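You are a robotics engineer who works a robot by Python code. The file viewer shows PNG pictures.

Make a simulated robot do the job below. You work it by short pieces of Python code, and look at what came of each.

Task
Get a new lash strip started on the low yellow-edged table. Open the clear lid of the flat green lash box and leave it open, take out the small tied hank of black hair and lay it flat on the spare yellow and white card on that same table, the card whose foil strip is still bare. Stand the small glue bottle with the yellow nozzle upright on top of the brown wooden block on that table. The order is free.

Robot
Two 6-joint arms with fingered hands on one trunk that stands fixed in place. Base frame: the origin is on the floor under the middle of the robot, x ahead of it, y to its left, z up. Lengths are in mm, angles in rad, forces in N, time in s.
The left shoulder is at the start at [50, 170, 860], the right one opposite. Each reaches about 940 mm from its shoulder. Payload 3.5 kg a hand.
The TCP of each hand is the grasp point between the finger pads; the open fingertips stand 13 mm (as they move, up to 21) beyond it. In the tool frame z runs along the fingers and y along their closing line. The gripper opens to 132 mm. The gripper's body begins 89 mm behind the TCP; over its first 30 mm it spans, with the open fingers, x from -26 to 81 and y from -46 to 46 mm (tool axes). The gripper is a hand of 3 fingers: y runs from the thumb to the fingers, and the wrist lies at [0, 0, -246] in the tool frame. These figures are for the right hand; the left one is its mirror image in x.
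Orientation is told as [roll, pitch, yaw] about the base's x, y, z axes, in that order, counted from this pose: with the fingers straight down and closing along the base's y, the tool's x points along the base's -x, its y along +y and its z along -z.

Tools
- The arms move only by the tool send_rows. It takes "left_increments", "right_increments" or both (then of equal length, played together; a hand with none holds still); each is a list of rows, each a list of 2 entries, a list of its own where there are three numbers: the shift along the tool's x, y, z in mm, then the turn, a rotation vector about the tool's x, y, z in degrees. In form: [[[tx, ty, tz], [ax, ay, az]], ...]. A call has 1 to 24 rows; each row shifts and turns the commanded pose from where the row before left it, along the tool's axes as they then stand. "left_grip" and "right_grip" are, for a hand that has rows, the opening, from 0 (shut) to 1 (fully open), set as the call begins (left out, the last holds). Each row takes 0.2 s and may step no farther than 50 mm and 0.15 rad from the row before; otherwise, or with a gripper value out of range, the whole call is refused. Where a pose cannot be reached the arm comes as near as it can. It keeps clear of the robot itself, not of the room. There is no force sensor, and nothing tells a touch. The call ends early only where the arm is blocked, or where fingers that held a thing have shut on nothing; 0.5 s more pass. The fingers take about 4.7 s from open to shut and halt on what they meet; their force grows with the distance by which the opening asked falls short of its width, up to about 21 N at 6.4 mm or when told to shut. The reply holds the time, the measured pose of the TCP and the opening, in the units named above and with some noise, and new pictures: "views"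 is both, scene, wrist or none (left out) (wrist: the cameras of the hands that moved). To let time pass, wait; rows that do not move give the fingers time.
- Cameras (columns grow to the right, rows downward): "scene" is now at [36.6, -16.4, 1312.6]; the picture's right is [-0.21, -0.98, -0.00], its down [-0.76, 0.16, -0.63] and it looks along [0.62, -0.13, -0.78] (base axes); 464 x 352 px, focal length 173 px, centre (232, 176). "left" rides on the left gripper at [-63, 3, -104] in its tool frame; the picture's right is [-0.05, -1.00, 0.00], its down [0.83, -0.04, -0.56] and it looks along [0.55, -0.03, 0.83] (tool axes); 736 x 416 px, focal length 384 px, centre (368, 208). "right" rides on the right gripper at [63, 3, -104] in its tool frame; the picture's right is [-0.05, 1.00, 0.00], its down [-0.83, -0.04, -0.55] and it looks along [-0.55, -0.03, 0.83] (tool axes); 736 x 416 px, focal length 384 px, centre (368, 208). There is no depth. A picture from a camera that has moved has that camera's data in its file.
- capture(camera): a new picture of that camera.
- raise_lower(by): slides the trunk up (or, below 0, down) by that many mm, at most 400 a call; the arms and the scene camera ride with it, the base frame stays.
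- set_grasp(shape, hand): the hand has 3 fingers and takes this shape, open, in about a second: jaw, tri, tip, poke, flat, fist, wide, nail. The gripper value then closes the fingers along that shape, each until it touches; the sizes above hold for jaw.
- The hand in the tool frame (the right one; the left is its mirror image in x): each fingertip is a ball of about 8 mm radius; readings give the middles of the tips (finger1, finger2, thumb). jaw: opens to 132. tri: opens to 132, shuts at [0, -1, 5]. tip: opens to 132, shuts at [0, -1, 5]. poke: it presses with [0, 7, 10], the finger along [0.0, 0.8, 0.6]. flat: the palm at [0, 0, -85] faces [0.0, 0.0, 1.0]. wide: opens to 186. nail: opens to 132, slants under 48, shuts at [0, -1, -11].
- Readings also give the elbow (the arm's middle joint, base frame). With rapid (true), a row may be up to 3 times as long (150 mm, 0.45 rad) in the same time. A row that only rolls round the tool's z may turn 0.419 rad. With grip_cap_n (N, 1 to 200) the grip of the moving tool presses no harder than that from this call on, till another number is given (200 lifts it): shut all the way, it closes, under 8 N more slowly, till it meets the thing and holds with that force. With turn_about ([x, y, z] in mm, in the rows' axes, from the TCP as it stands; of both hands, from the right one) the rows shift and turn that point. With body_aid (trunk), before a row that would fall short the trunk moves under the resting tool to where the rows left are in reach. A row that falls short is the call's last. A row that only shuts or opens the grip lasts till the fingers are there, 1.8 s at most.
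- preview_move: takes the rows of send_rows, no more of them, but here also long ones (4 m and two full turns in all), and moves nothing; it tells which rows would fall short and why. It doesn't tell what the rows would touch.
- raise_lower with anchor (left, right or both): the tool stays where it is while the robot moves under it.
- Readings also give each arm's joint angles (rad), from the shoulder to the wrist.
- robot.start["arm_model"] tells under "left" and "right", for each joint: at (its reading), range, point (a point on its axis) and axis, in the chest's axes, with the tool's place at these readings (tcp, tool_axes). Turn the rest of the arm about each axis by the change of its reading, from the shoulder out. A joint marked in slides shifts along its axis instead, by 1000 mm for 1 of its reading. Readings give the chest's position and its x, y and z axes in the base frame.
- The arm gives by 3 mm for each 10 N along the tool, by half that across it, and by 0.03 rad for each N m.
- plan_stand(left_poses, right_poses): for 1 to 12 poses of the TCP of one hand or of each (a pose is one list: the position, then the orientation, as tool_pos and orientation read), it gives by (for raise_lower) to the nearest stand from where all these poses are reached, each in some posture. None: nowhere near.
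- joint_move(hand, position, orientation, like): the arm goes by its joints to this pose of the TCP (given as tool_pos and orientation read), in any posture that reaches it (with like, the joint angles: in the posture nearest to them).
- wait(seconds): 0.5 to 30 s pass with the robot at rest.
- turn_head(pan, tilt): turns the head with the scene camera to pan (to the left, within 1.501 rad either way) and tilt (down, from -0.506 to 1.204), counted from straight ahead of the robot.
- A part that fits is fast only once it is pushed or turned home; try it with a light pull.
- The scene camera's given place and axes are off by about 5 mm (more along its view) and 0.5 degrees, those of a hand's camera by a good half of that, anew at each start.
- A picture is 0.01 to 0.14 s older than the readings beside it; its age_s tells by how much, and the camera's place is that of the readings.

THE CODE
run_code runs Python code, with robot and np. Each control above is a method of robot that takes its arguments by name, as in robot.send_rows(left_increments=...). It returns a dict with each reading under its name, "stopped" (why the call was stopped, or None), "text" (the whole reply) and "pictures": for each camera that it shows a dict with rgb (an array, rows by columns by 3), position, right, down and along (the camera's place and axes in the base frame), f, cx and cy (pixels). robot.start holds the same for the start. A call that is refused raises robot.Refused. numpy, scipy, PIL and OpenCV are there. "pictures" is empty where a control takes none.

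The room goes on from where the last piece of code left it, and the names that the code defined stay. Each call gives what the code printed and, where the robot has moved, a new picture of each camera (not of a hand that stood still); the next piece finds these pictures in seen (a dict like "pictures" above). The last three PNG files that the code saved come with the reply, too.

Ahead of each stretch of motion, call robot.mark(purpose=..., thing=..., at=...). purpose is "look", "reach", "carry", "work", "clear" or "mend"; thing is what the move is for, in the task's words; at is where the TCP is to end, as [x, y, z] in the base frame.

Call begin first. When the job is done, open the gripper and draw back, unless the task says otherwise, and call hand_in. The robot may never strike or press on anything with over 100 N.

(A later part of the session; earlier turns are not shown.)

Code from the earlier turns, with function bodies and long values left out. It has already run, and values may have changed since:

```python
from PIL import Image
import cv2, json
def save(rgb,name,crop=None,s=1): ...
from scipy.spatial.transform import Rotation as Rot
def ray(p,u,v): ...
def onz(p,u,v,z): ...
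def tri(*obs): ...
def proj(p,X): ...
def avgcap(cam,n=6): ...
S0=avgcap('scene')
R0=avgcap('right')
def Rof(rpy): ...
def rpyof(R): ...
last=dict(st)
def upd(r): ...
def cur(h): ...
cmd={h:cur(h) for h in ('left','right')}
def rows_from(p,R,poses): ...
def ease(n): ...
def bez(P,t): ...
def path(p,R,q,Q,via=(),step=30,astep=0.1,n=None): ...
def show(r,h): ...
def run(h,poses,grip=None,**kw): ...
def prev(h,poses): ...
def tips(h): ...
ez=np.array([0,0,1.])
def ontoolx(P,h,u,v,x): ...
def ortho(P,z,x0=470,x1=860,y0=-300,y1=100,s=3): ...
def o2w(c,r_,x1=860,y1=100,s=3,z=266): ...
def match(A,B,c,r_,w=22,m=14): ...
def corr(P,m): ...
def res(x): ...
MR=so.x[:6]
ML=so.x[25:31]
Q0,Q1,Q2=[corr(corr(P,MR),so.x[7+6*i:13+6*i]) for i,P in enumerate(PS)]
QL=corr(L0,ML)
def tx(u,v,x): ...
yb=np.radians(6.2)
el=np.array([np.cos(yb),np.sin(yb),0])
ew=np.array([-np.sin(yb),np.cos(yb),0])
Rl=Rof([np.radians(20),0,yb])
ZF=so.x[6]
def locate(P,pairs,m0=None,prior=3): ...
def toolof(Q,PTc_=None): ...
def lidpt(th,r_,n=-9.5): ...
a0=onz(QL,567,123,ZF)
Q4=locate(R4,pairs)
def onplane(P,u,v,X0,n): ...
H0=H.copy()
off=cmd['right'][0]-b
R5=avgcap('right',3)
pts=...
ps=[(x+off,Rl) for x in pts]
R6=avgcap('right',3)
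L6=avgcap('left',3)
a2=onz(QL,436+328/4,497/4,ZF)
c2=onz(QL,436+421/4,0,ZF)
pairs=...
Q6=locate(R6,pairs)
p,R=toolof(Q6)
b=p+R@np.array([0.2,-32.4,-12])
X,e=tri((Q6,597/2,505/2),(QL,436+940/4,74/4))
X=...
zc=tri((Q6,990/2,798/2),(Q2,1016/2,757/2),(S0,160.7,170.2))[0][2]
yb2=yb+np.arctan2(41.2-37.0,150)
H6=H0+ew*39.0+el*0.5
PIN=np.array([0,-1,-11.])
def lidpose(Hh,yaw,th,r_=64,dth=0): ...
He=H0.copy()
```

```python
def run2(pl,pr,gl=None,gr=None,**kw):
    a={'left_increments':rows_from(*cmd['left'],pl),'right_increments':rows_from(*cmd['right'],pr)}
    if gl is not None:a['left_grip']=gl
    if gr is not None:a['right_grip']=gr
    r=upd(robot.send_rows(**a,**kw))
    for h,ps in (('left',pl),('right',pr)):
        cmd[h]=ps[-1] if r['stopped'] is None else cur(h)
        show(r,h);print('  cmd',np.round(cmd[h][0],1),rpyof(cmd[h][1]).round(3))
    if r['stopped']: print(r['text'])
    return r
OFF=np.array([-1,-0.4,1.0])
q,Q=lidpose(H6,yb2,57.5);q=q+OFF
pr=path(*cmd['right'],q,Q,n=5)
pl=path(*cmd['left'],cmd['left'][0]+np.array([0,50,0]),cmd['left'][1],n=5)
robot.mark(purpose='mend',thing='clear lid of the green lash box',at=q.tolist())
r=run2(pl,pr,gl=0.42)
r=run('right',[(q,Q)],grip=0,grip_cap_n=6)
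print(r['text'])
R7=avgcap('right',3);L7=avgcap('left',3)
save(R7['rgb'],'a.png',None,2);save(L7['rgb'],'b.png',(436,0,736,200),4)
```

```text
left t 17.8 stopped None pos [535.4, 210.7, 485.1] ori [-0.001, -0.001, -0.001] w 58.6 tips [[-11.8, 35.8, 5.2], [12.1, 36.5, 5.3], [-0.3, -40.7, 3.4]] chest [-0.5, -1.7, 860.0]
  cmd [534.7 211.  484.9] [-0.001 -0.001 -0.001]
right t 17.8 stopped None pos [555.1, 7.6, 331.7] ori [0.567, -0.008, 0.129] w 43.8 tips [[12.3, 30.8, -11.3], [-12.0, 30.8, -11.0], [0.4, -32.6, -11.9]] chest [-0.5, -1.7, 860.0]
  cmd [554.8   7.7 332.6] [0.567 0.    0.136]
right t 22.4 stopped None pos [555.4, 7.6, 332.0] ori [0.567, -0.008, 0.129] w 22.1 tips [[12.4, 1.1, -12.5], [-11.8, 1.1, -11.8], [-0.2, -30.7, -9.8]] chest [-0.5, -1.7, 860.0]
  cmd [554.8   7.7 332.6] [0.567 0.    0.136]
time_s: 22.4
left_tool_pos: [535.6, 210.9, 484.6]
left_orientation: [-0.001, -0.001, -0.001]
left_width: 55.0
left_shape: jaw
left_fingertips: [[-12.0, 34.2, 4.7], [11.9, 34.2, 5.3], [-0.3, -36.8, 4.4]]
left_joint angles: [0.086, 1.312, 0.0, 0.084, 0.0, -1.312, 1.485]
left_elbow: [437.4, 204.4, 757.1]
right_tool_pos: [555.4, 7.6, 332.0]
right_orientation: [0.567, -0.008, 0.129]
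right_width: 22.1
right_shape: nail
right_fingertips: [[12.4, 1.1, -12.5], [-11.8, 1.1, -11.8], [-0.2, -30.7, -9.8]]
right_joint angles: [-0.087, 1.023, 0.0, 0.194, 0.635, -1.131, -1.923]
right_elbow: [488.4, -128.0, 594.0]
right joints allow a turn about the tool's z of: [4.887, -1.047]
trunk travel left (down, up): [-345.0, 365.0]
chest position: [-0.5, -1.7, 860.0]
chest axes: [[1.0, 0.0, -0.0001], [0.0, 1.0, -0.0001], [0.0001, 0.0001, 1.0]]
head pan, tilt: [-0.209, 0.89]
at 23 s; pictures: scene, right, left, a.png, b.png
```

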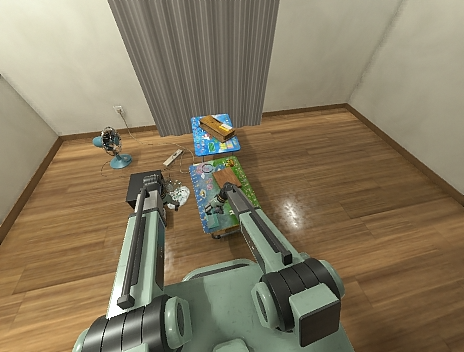

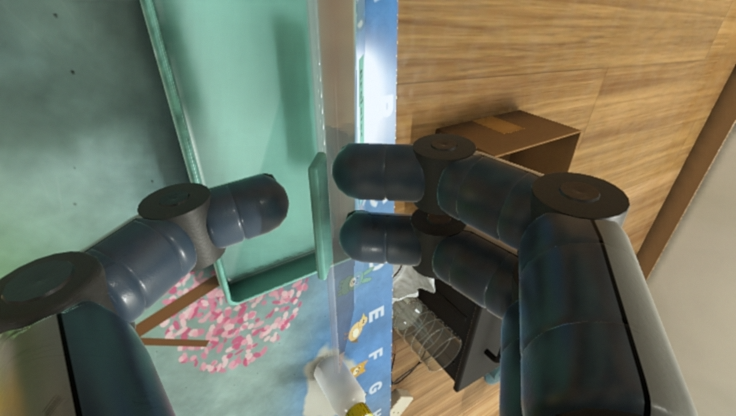

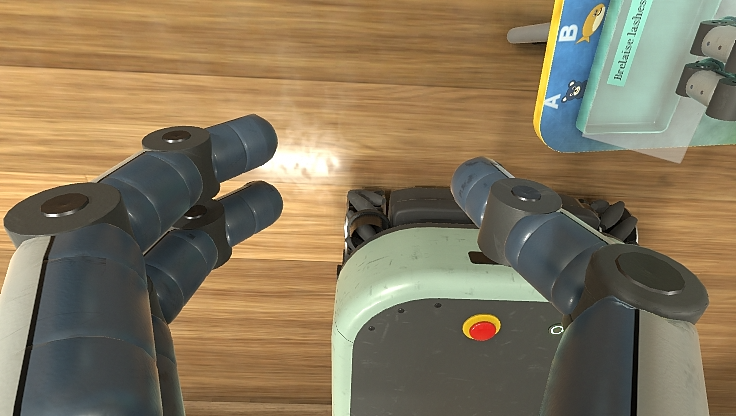

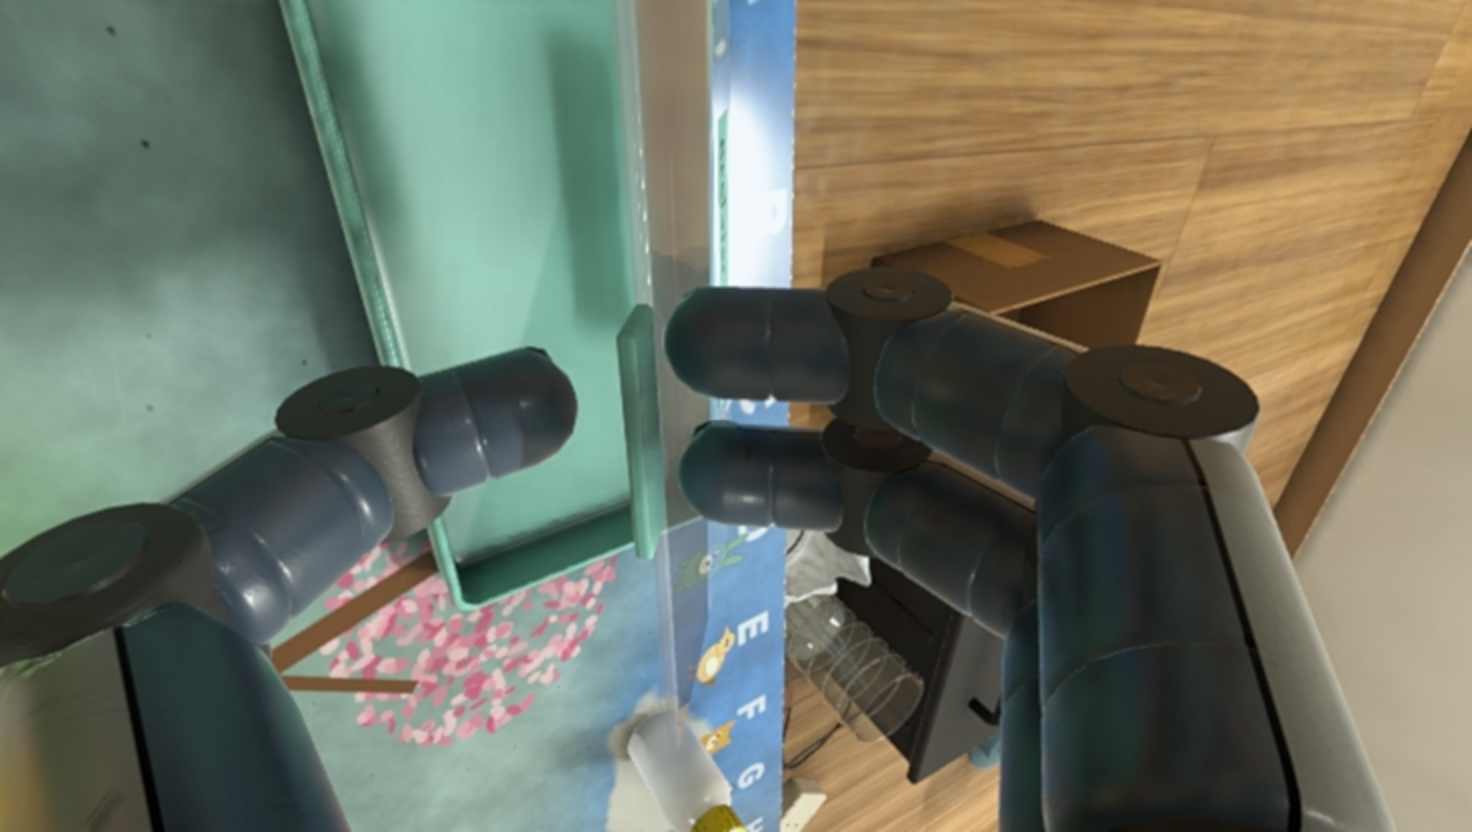

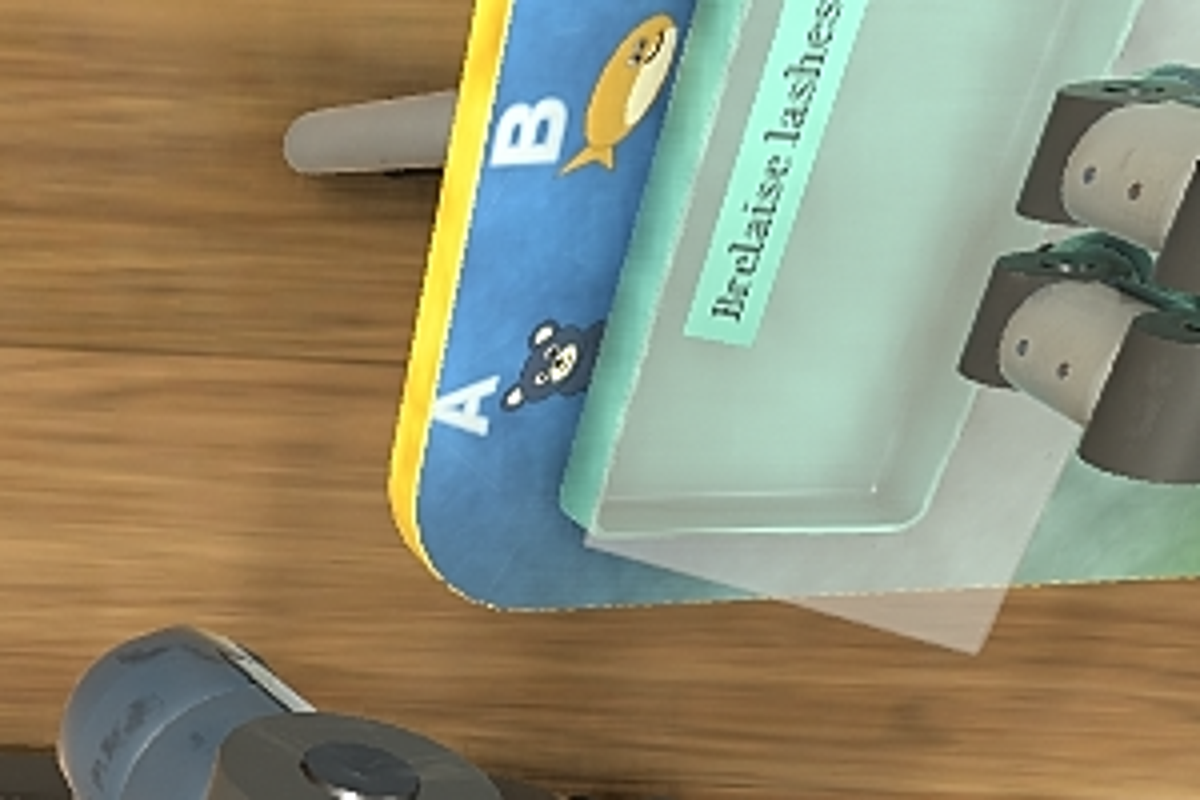

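```python
LF=[(onz(QL,436+a/4,b_/4,ZF)) for a,b_ in [(301,159),(275,385),(299,321),(252,418)]]
QL7=locate(L7,[(X,np.array([436+u/4,v/4])) for X,(u,v) in zip(LF,[(560,174),(513,398),(545,332),(487,432)])],ML)
a3=onz(QL7,436+560/4,508/4,ZF);c3=onz(QL7,436+698/4,0,ZF);print('edge',(c3-H0)@ew,(a3-H0)@ew,(a3-a0)@el)
for nm,P,u,v,l in [('lid near outer',QL7,436+976/4,654/4,-75),('hinge near',QL7,436+585/4,544/4,-75)]:
    X=onplane(P,u,v,H0+el*l,el);print(nm,((X-H0)@ew).round(1),X[2].round(1))
Q7=corr(R7,MR);print(toolof(Q7)[0])
for nm,P,u,v,l in [('tab far',Q7,646/2,558/2,17),('tab near',Q7,624/2,335/2,-19),('box far right top',Q7,460/2,610/2,74),('lid far outer',Q7,679/2,740/2,74)]:
    X=onplane(P,u,v,H0+el*l,el);print(nm,((X-H0)@ew).round(1),X[2].round(1))
r=run('right',[cmd['right']],grip=0.36)
```

```text
loc [ 0.18   0.763  0.629 -0.     0.    -0.   ] 0.36
edge 38.23780660900215 39.91490865554534 1.4916957321859148
lid near outer -3.2 339.4
hinge near 40.6 283.6
[555.46789843   8.72944651 332.11221342]
tab far -9.9 347.3
tab near -9.3 347.7
box far right top -31.2 282.7
lid far outer -4.8 340.1
right t 26.6 stopped None pos [555.4, 7.6, 332.0] ori [0.566, -0.007, 0.13] w 48.1 tips [[11.7, 31.5, -10.1], [-11.5, 31.5, -10.2], [-0.4, -32.8, -10.9]] chest [-0.5, -1.7, 860.0]
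  cmd [554.8   7.7 332.6] [0.567 0.    0.136]
at 27 s; pictures: scene, right
```

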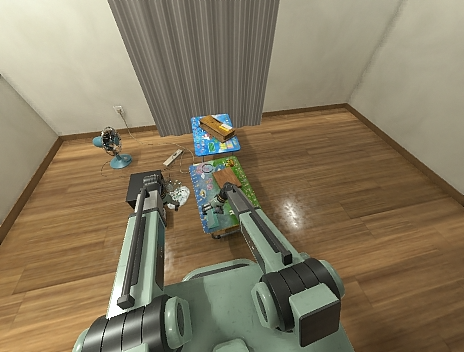

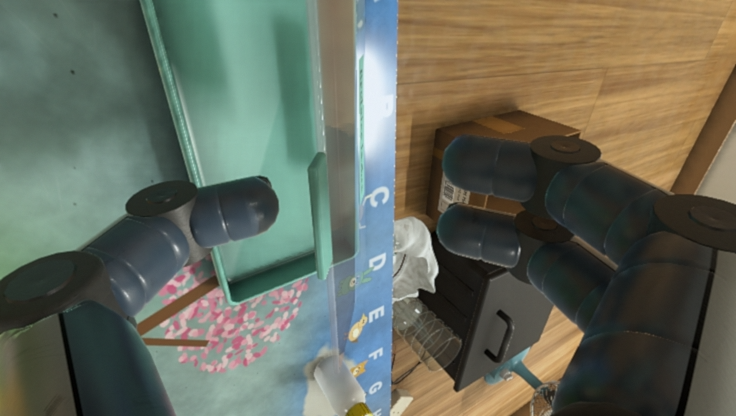

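```python
H6=H0+ew*38.5+el*0.5;H6[2]=285.5
q,Q=lidpose(H6,yb2,52.3);q=q+np.array([-1,-0.8,0.6])
robot.mark(purpose='mend',thing='clear lid of the green lash box',at=q.tolist())
r=run('right',path(*cmd['right'],q,Q,n=3)+[(q,Q)]*7,grip=0,grip_cap_n=8)
R8=avgcap('right',3);L8=avgcap('left',3)
save(R8['rgb'],'a.png',None,2);save(L8['rgb'],'b.png',(436,0,736,200),4)
```

```text
right t 29.2 stopped None pos [556.2, 2.3, 329.4] ori [0.653, -0.001, 0.128] w 0.1 tips [[12.2, 4.5, -10.7], [-12.6, 4.2, -11.3], [-0.5, -11.3, -11.5]] chest [-0.5, -1.7, 860.0]
  cmd [555.4   2.8 329.1] [0.658 0.    0.136]
at 29 s; pictures: scene, right, a.png, b.png
```

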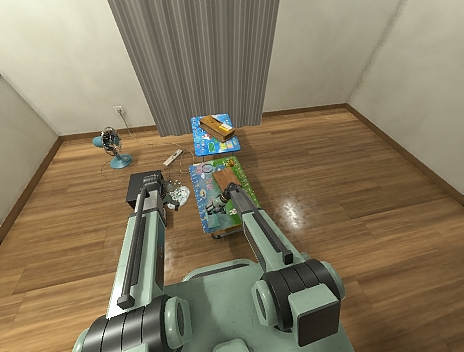

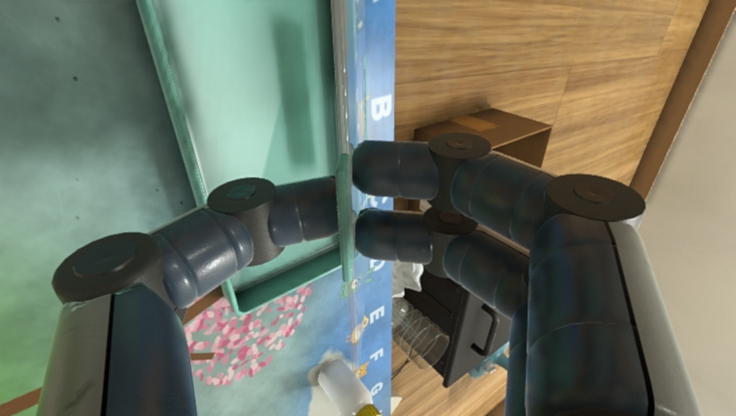

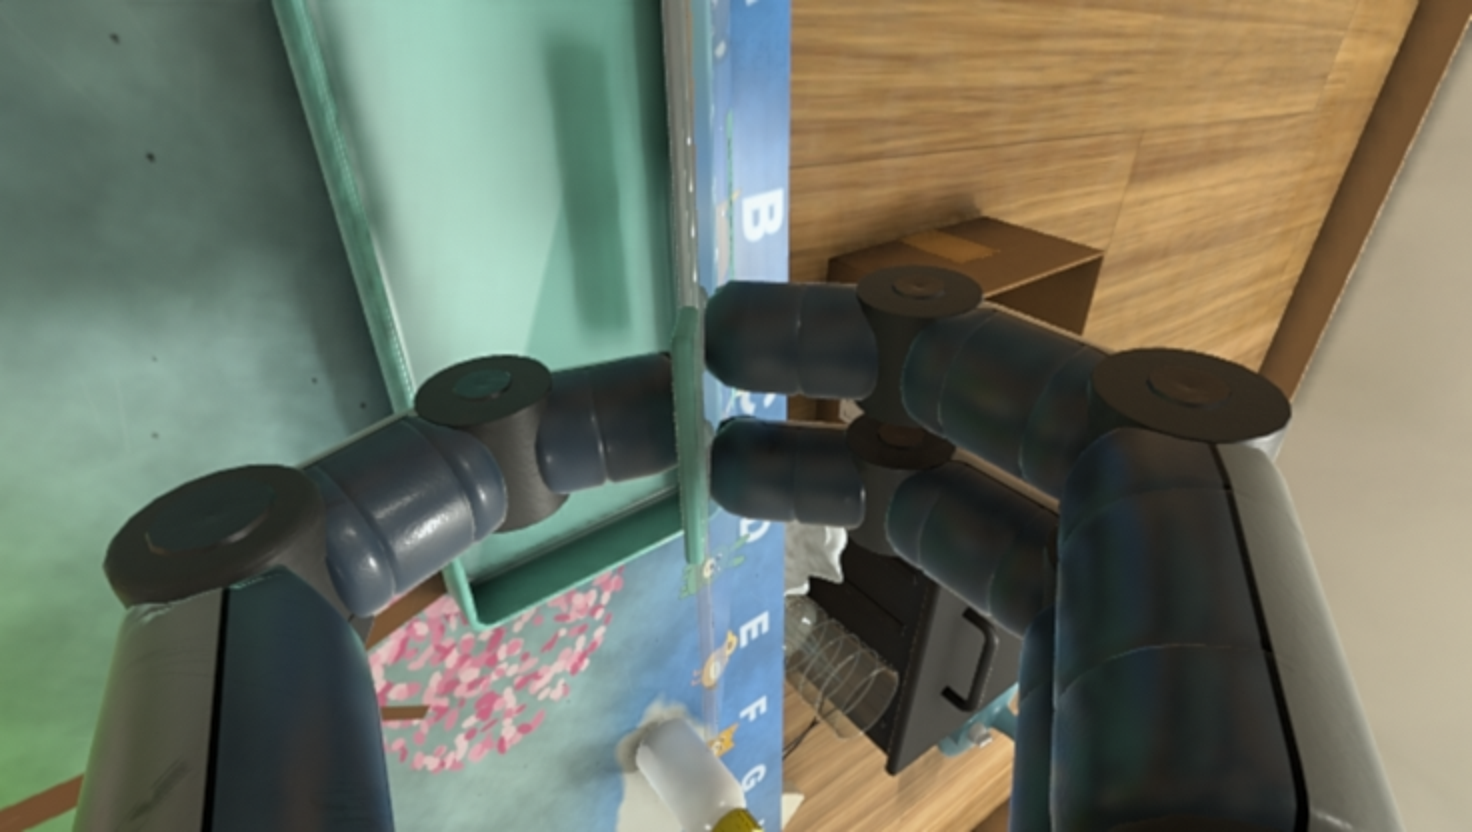

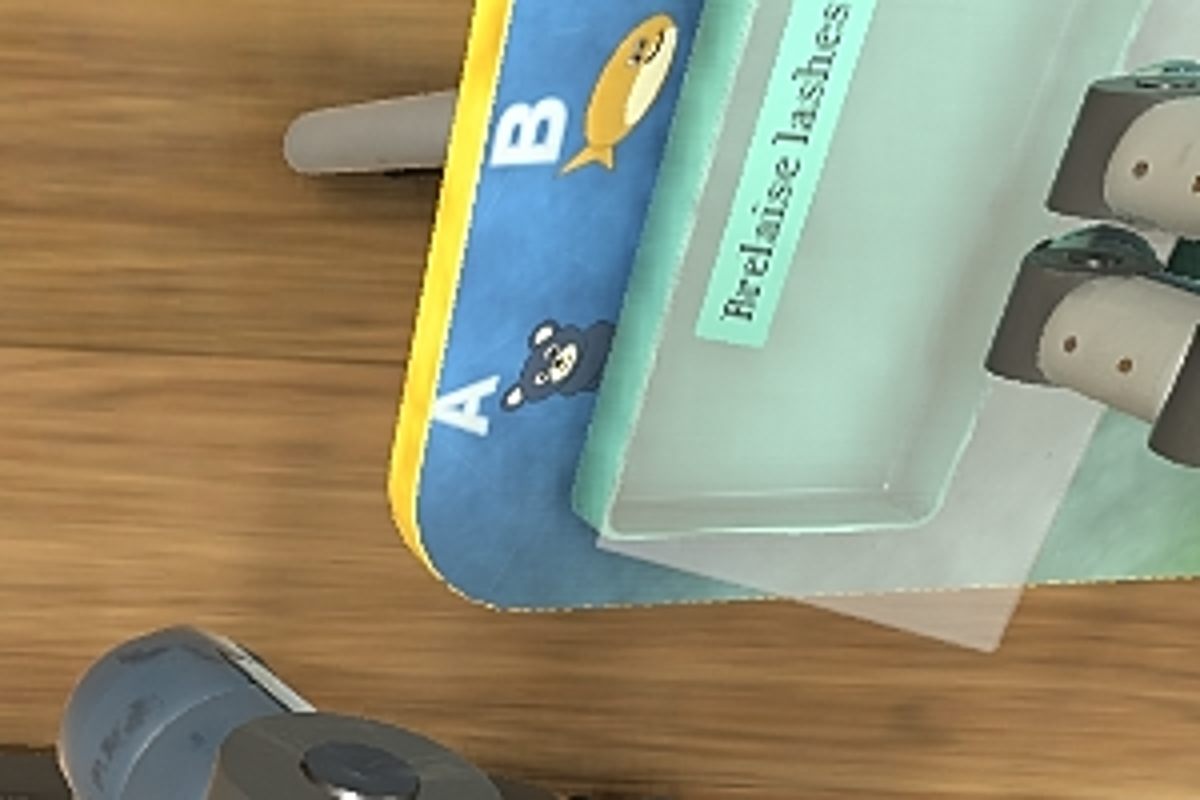

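```python
Hc=H0+ew*36+el*0.5;Hc[2]=285.5
pc,Rc=cmd['right']
ps=[]
for s in ease(12):
    D=Rot.from_rotvec(-el*np.radians(58)*s).as_matrix()
    ps.append((Hc-ew*36*s+D@(pc-Hc)+ez*0.8*s,D@Rc))
pv=prev('right',ps)
if 'every row' in pv['text']:
    robot.mark(purpose='work',thing='clear lid of the green lash box',at=ps[-1][0].tolist())
    r=run('right',ps)
    R9=avgcap('right',3);L9=avgcap('left',3)
    save(R9['rgb'],'a.png',None,2);save(L9['rgb'],'b.png',(436,0,736,200),4)
```

```text
every row is in reach
right fingertips at the last pose, as now bent (base frame): [[542.0, 24.0, 342.0], [566.0, 26.0, 342.0], [556.0, 11.0, 348.0]]
right t 32.3 stopped None pos [555.1, 18.1, 337.0] ori [-0.353, 0.016, 0.119] w 0.8 tips [[12.5, 5.0, -11.9], [-11.7, 4.8, -11.7], [0.3, -12.7, -12.1]] chest [-0.8, -1.5, 860.0]
  cmd [553.8  17.4 334.2] [-0.354  0.024  0.123]
at 32 s; pictures: scene, right, a.png, b.png
```

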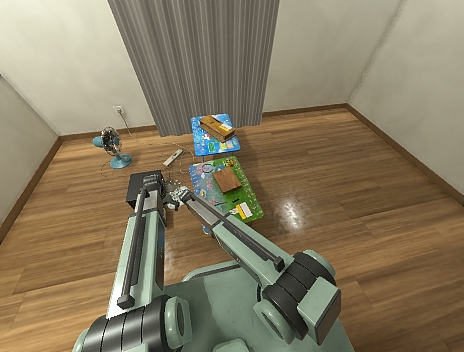

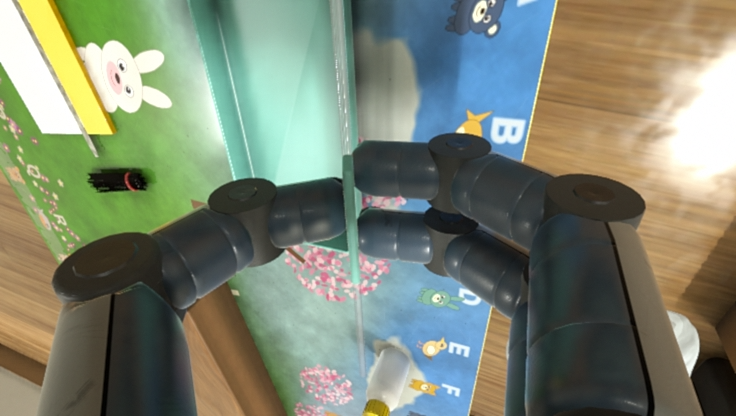

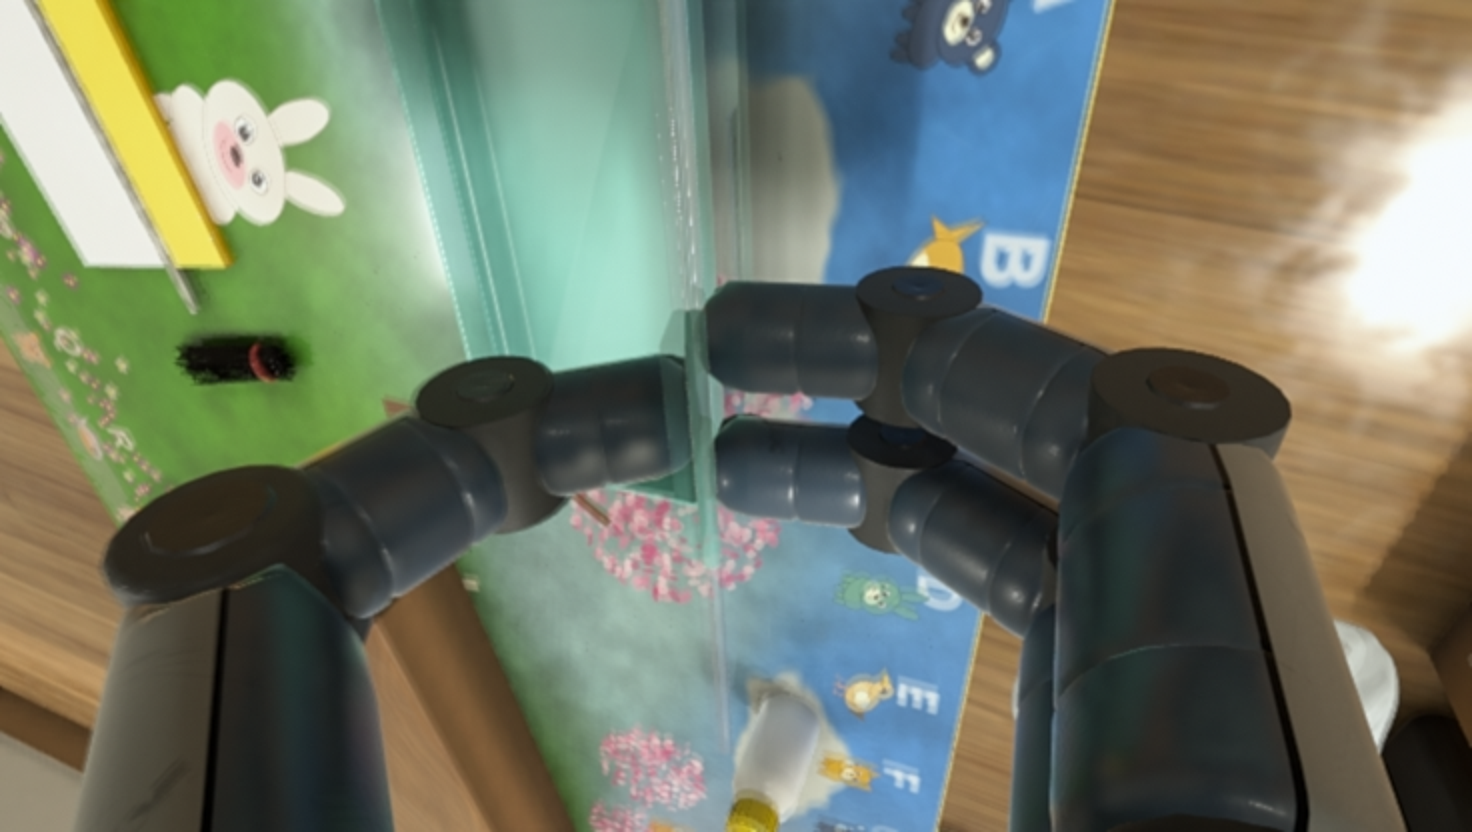

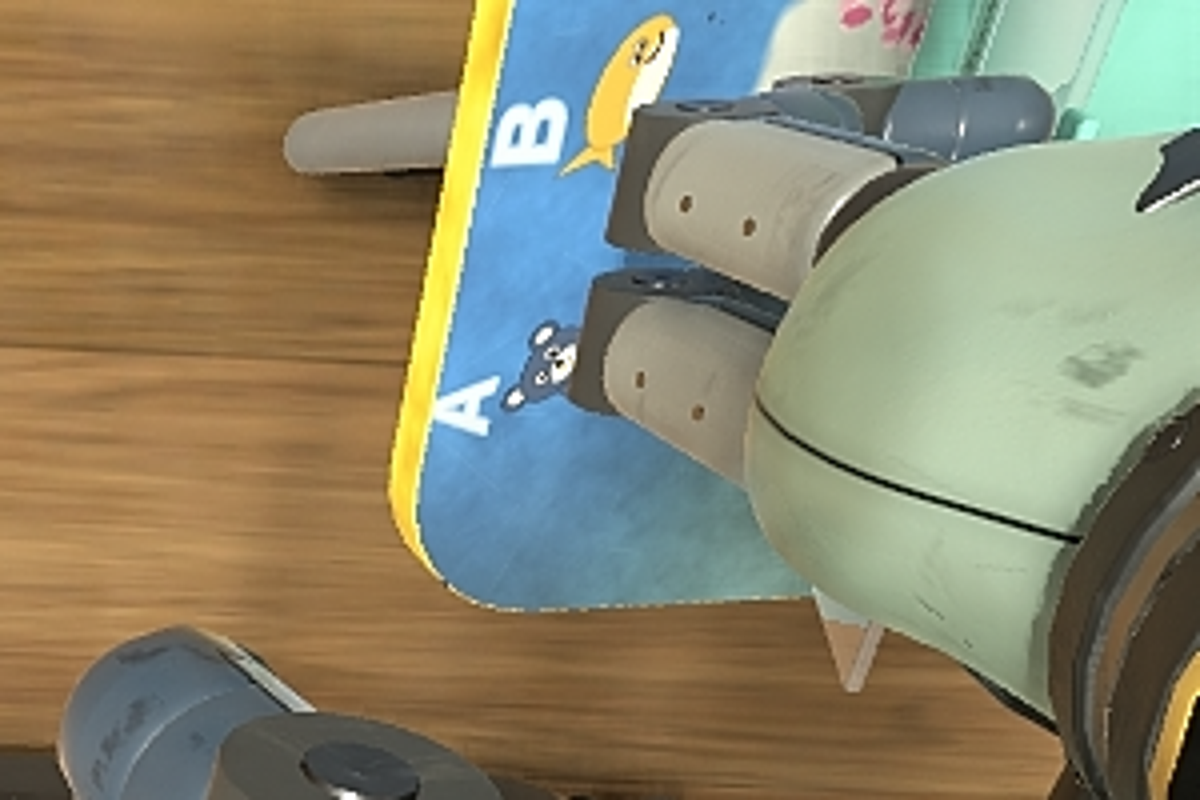

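```python
pairs=[(onz(Q2,a/2,b_/2,ZF),np.array([c/2,d/2])) for a,b_,c,d in [(1055,153,982,221),(745,586,606,523),(155,360,236,156),(184,314,244,132)]]+[(onz(Q4,950/2,566/2,ZF),np.array([876/2,597/2]))]
Q9=locate(R9,pairs);print(toolof(Q9)[0])
def overlay(Q,polys,name,s=2,crop=None):
    im=cv2.resize(np.asarray(Q['rgb']).astype('uint8'),None,fx=s,fy=s,interpolation=cv2.INTER_CUBIC)
    for pl in polys:
        uv=np.array([proj(Q,X)*s for X in pl]).round().astype('i4');cv2.polylines(im,[uv],False,(255,0,0),1)
    im=Image.fromarray(im)
    if crop: im=im.crop(tuple(c*s for c in crop))
    im.save(name)
Hb=H0.copy();Hb[2]=0
overlay(Q9,[[Hb+el*l+ew*w+ez*z for l,w in [(-60,0),(74,0),(74,-70),(-60,-70)]] for z in (ZF,285)],'a.png')
save(R9['rgb'],'b.png',(70,140,170,220),10);save(R0['rgb'],'c.png',(415,200,485,245),14)
```

```text
loc [ 1.130e+00  1.700e-02 -1.023e+00  1.000e-03  1.000e-03  1.000e-03] 1.03
[554.97661089  19.29378978 334.88115811]
at 32 s; pictures: a.png, b.png, c.png
```

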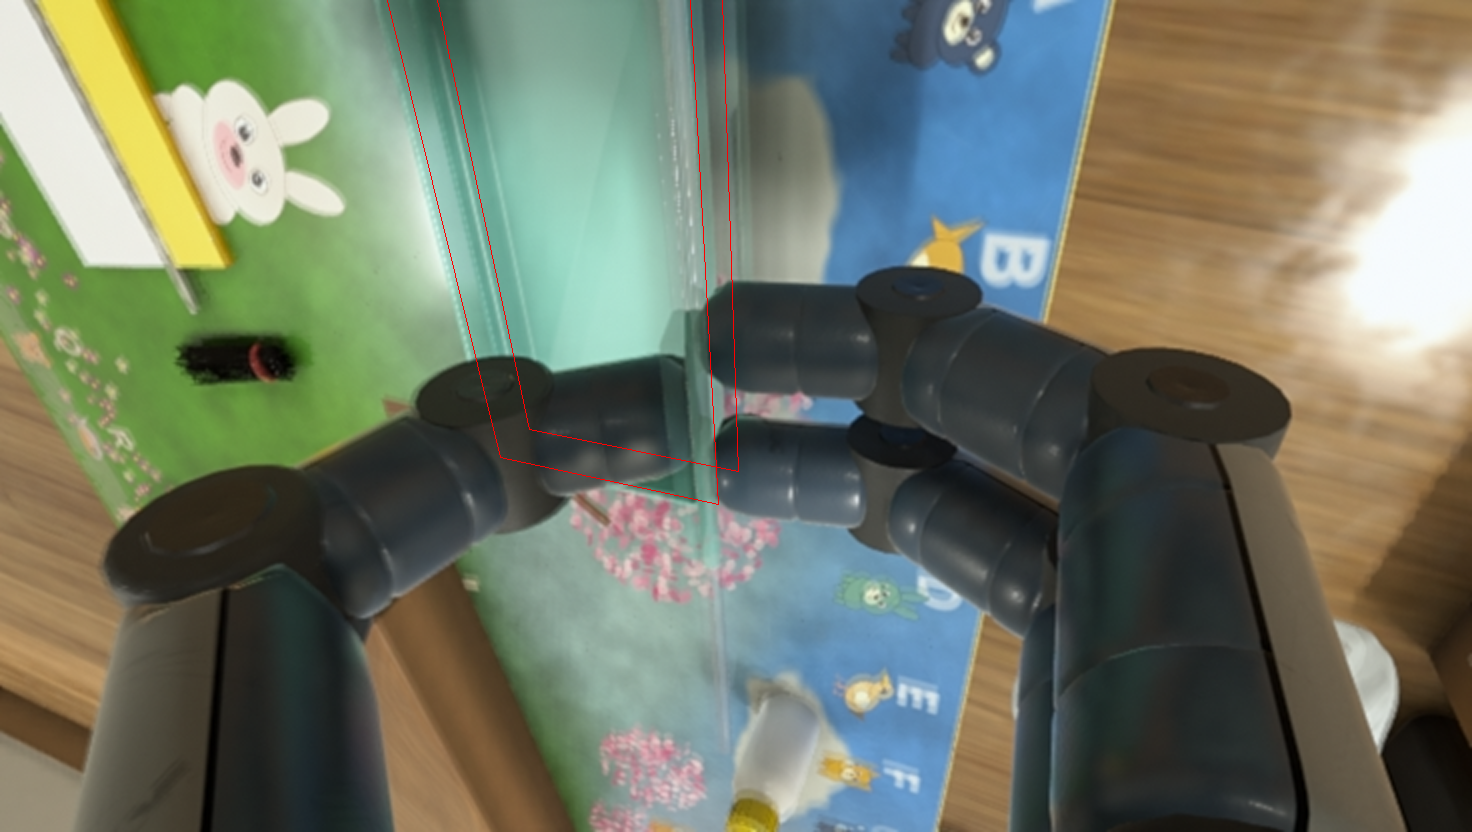

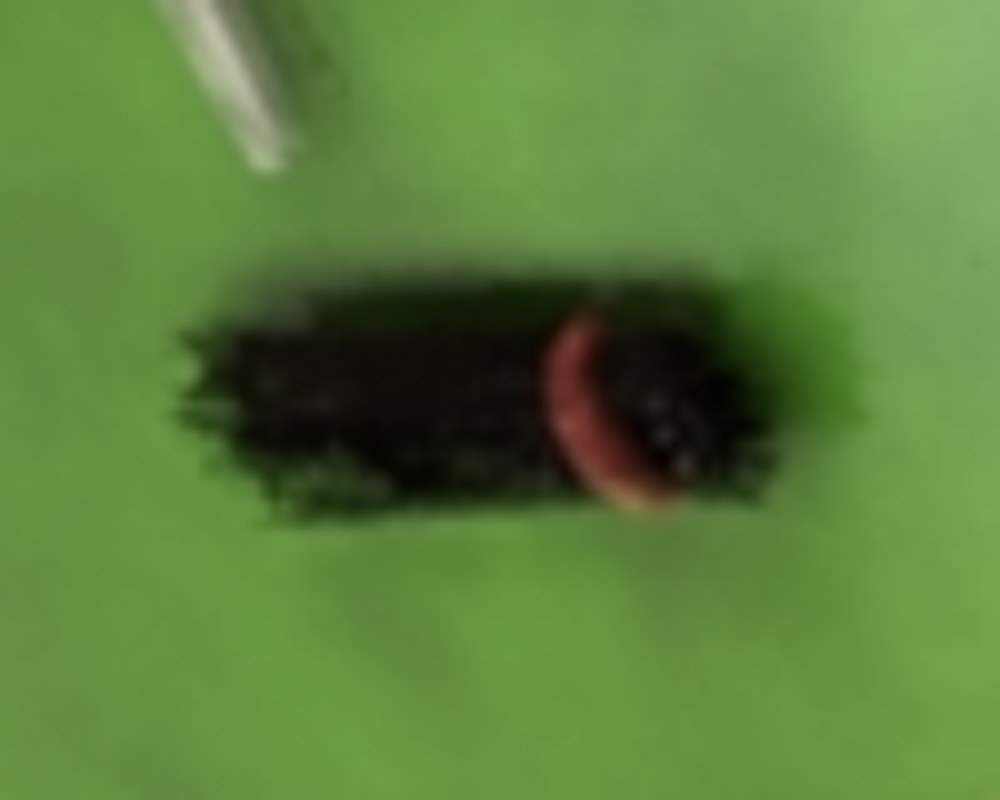

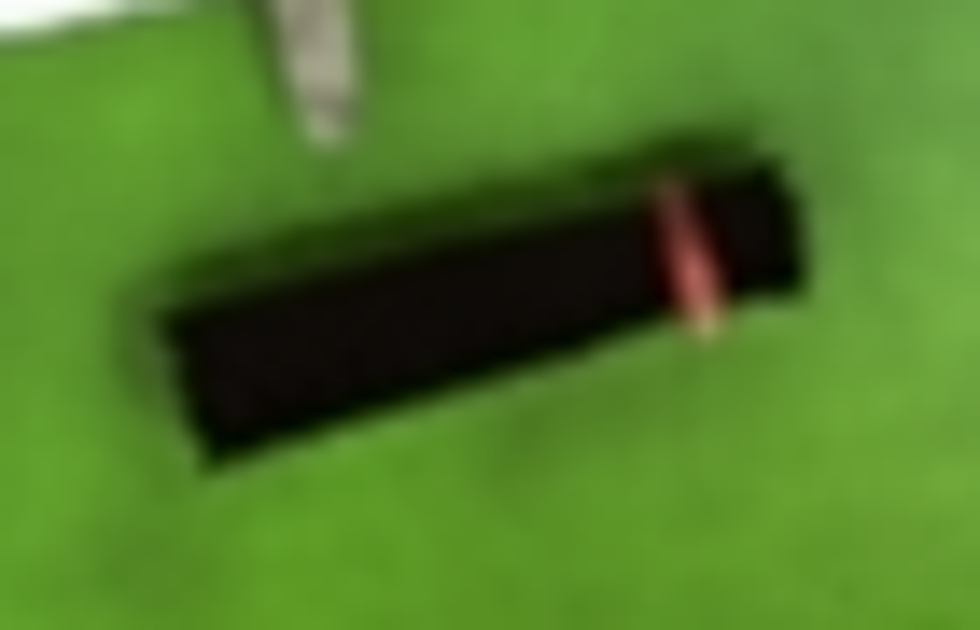

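```python
e1=tri((Q9,141.5,181),(Q0,415+795/14,200+228/14));e2=tri((Q9,93,182),(Q0,415+183/14,200+392/14),(Q1,282/2,580/2));print(e1,e2)
print('foil tip',tri((Q9,97,157),(Q0,415+330/14,200+145/14),(Q1,312/2,499/2)))
CARD=np.array([onz(Q0,350+u/5,80+v/5,ZF+1) for u,v in [(100,167),(483,70),(556,560),(224,634)]]);print(CARD.round(1),CARD.mean(0))
print('card corner',tri((Q9,231/2,266/2),(Q0,350+556/5,80+560/5),(Q1,402/2,413/2)))
print('block top corner',tri((Q0,1035/2,566/2),(Q1,700/2,765/2)),onz(Q1,669/2,660/2,ZF),onz(Q2,530/2,771/2,ZF))
print([onz(Q0,u/2,v/2,304).round(0) for u,v in [(783,615),(1035,566),(1058,762),(850,794)]])
def tilted(yaw,az,tilt):
    ax=np.array([np.sin(az),-np.cos(az),0]);return Rot.from_rotvec(ax*np.radians(tilt)).as_matrix()@Rof([0,0,yaw])
for t in (6,8,10,12,15):
    P=[[641,-185,270,0,0,-1.29],[730,31,290,*rpyof(tilted(0.28,0.28,t))],[730,31,360,*rpyof(tilted(0.28,0.28,t))],[765,-155,325,*rpyof(tilted(0,0,t))]]
    print(t,robot.plan_stand(right_poses=[[float(a) for a in x] for x in P])['text'])
print(tilted(0,0,10)[:,2])
```

```text
(array([ 635.6, -157.8,  274.1]), [0.0, 0.0]) (array([ 648.6, -205.6,  275. ]), [0.5, 0.1, 0.6])
foil tip (array([ 626.6, -194.7,  272.9]), [0.5, 0.1, 0.6])
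[[ 514.3 -264.9  270.2]
 [ 499.3 -193.8  270.2]
 [ 605.9 -171.2  270.2]
 [ 621.5 -242.4  270.2]] [ 560.26623017 -218.1001443   270.18477317]
card corner (array([ 605.1, -171.8,  271.3]), [0.3, 0.2, 0.3])
block top corner (array([ 708.3, -105.8,  306.5]), [0.2, 0.2]) [ 707.11121172 -107.52223271  269.18477317] [ 707.82626208 -106.88961477  269.18477317]
[array([ 744., -250.,  304.]), array([ 711., -105.,  304.]), array([907., -56., 304.]), array([ 940., -203.,  304.])]
6 by: None
8 by: None
10 by: None
12 by: None
15 by: -300.0
[ 0.17364818  0.         -0.98480775]
at 32 s; pictures: scene
```

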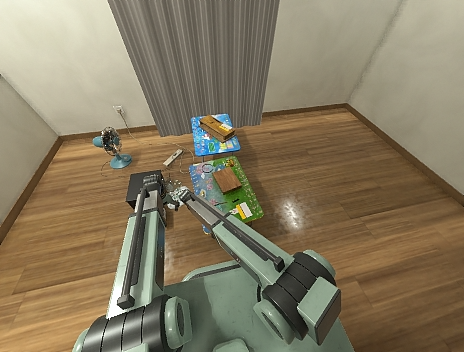

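```python
def ext(q,Q,h='right',dz=0):
    w=np.array(q)-246*Q[:,2];s=np.array([49.4,-171.8 if h=='right' else 168.2,last['chest position'][2]+dz]);return np.linalg.norm(w-s)
for x in (620,640,660,670,680,690,700):
    q=np.array([x,-185,330.]);Q=Rof([0,0,-1.29])
    t=robot.preview_move(right_increments=rows_from(*cmd['right'],[(q,Q)]))['text']
    print(x,round(ext(q,Q)),t.split('\n')[0][:230])
for P in ([641,-185,270,0,0,-1.29],[730,31,290,*rpyof(tilted(0.28,0.28,15))],[765,-155,325,*rpyof(tilted(0,0,15))],[765,-155,325,*rpyof(tilted(0,0,20))]):
    print(robot.plan_stand(right_poses=[[float(a) for a in P]])['text'])
```

```text
620 638 every row is in reach
640 655 every row is in reach
660 674 every row is in reach
670 683 every row is in reach
680 692 every row is in reach
690 701 every row is in reach
700 710 right hand would fall short: row 1 (row 1: joint 3 at its end (1 is at the shoulder); short by 33.0 mm and 0.175 rad; the last pose is in reach with the trunk moved by -50.0 mm; with body_aid the robot looks for a place from which
by: -300.0
by: -300.0
by: -300.0
by: -300.0
at 32 s; pictures: scene
```

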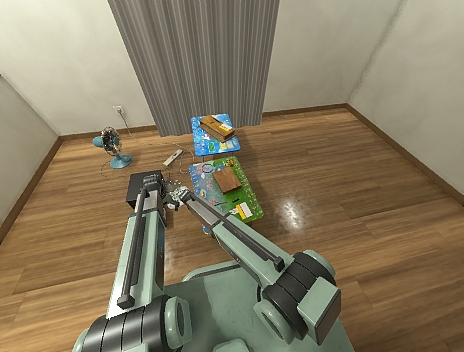

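```python
pc,Rc=cmd['right']
hk=(e1[0]+e2[0])/2;hd=(e2[0]-e1[0])*[1,1,0];hd/=np.linalg.norm(hd)
yh=np.arctan2(hd[1],hd[0]);Rh=Rof([0,0,yh]);print(hk,yh)
g=hk-hd*2.5
up=pc-Rc[:,2]*36
robot.mark(purpose='clear',thing='clear lid of the green lash box',at=up.tolist())
r=run('right',[(pc,Rc)]*4+[(pc-Rc[:,2]*d,Rc) for d in (5,17,36)],grip=0.215)
assert r['stopped'] is None and r['right_width']>20
q=np.array([g[0],g[1],430.])
ps=path(up,Rc,q,Rh,via=[up+np.array([0,10,70])],step=25,astep=0.095)
pv=prev('right',ps);assert 'every row' in pv['text']
robot.mark(purpose='reach',thing='small tied hank of black hair',at=[float(g[0]),float(g[1]),268.])
r=run('right',ps)
Ra=avgcap('right',2);La=avgcap('left',2)
save(La['rgb'],'b.png',(436,0,736,200),4)
def lower(by,**kw):
    z0=last['chest position'][2];r=upd(robot.raise_lower(by=by,**kw));dz=r['chest position'][2]-z0
    for h in cmd:
        if kw.get('anchor') not in (h,'both'): cmd[h]=(cmd[h][0]+ez*dz,cmd[h][1])
    show(r,'right');print(cmd['right'][0]);return r
assert r['stopped'] is None
r=lower(-130)
R10=avgcap('right',3);save(R10['rgb'],'a.png',None,2)
```

```text
[ 642.1  -181.7   274.55] -1.3052524928230154
right t 35.5 stopped None pos [553.5, 29.4, 366.6] ori [-0.354, 0.02, 0.118] w 26.1 tips [[11.6, 22.2, -10.6], [-11.4, 22.8, -11.8], [0.5, -23.0, -11.6]] chest [-0.5, -1.5, 860.0]
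  cmd [553.1  29.9 367.9] [-0.354  0.024  0.123]
every row is in reach
right fingertips at the last pose, as now bent (base frame): [[659.0, -163.0, 440.0], [666.0, -186.0, 440.0], [619.0, -186.0, 440.0]]
right t 39.4 stopped None pos [641.6, -179.6, 429.0] ori [0.005, -0.003, -1.312] w 26.3 tips [[11.6, 22.2, -10.6], [-11.4, 22.8, -11.8], [0.5, -23.0, -11.6]] chest [-0.4, -1.8, 860.0]
  cmd [ 641.4 -179.3  430. ] [ 0.     0.    -1.305]
right t 41.4 stopped None pos [641.4, -180.6, 300.5] ori [0.004, -0.002, -1.308] w 26.3 tips [[11.6, 22.2, -10.6], [-11.4, 22.8, -11.8], [0.5, -23.0, -11.6]] chest [-0.1, 0.5, 728.4]
[ 641.4439148  -179.28762519  298.4       ]
at 41 s; pictures: scene, right, left, b.png, a.png
```

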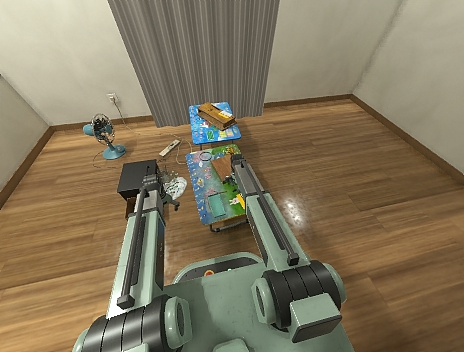

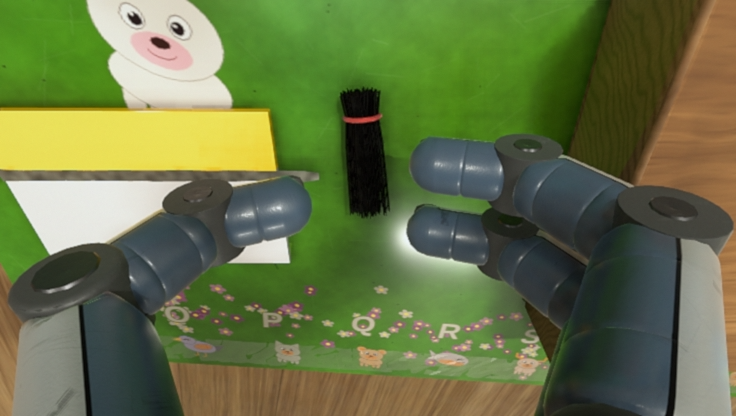

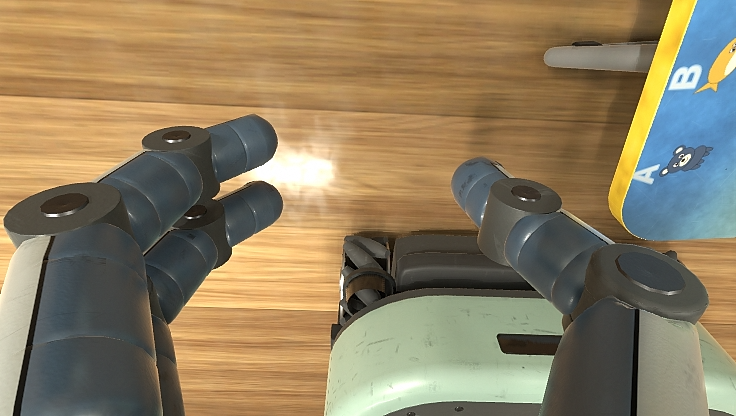

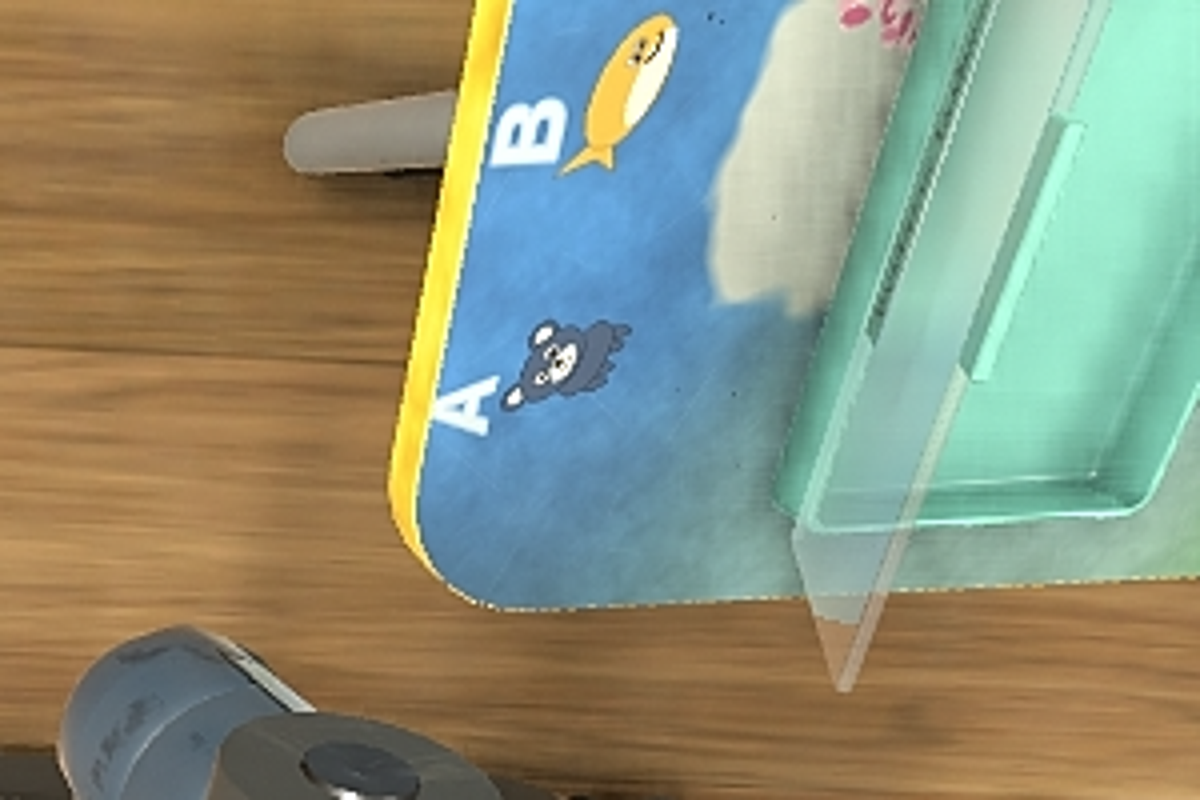

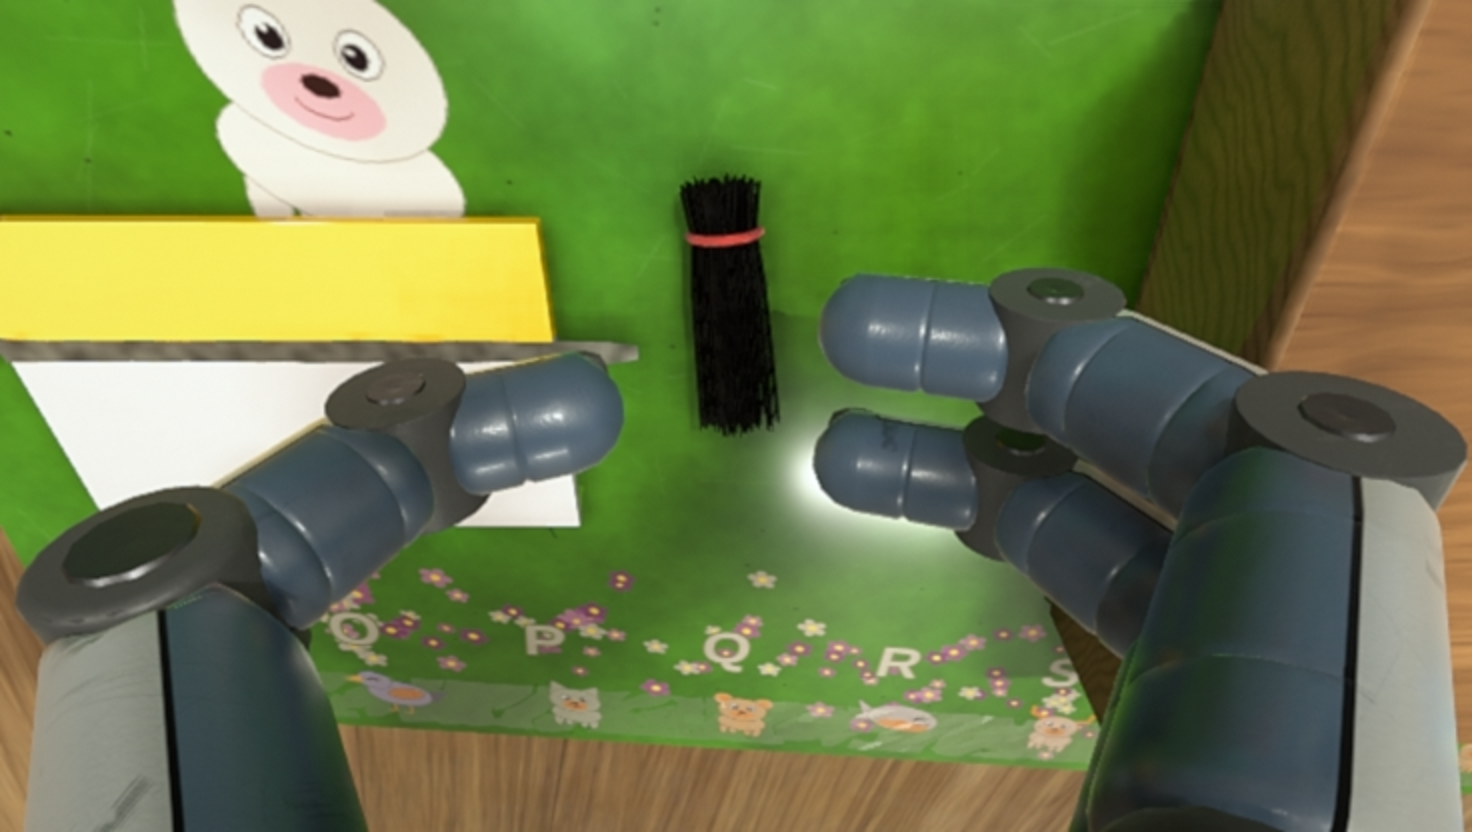

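```python
pairs=[(onz(Q1,a/2,b_/2,ZF),np.array([c/2,d/2])) for a,b_,c,d in [(449,249,320,86),(475,213,267,36),(481,274,356,58),(84,645,762,579),(41,699,811,628)]]
Q10=locate(R10,pairs);p,R=toolof(Q10);print(p,rpyof(R),toolof(corr(R10,MR))[0])
for u,v in [(682,185),(760,182),(698,428),(779,424),(686,238),(765,232),(638,353)]:
    X=onz(Q10,u/2,v/2,274.5);print(X.round(1),(R.T@(X-p)).round(1))
print('ring top',tri((Q10,725/2,241/2),(Q0,415+688/14,200+262/14),(Q9,70+57,140+42)))
print('card corner',tri((Q10,538/2,223/2),(Q9,231/2,266/2),(Q0,350+556/5,80+560/5),(Q1,402/2,413/2)),tri((Q10,580/2,526/2),(Q1,61/2,498/2),(Q0,350+224/5,80+634/5)))
print('block edge',[(R.T@(onz(Q10,u/2,v/2,306.5)-p)).round(1) for u,v in [(1270,365),(1415,0)]])
print('pip outer',tx(1466/2,450/2,22))
```

```text
loc [-0.444  0.258 -1.31  -0.     0.     0.   ] 0.44
[ 639.930932   -178.65285441  300.82740381] [ 0.00297641 -0.00332401 -1.30941092] [ 640.46509582 -179.05358979  299.59108826]
[ 628.8 -159.   274.5] [22.  -5.7 26.2]
[ 641.8 -155.6  274.5] [21.8  7.6 26.3]
[ 641.  -208.4  274.5] [-28.9  -6.8  26.4]
[ 657.2 -203.8  274.5] [-28.7  10.1  26.5]
[ 631.2 -168.2  274.5] [12.5 -5.8 26.3]
[ 644.7 -164.1  274.5] [12.9  8.3 26.3]
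[ 626.2 -193.3  274.5] [-10.5 -17.1  26.3]
ring top (array([ 637.2, -166.7,  277.1]), [0.8, 0.7, 0.7])
card corner (array([ 604.9, -171.8,  271.6]), [0.4, 0.4, 0.2, 0.2]) (array([ 619.6, -242.5,  272.5]), [0.2, 0.4, 0.3])
block edge [array([ 0.6, 82.6, -5.4]), array([49. , 82.6, -5.6])]
pip outer [ 22.   63.3 -54.5]
at 41 s; pictures: none, as the robot has not moved
```

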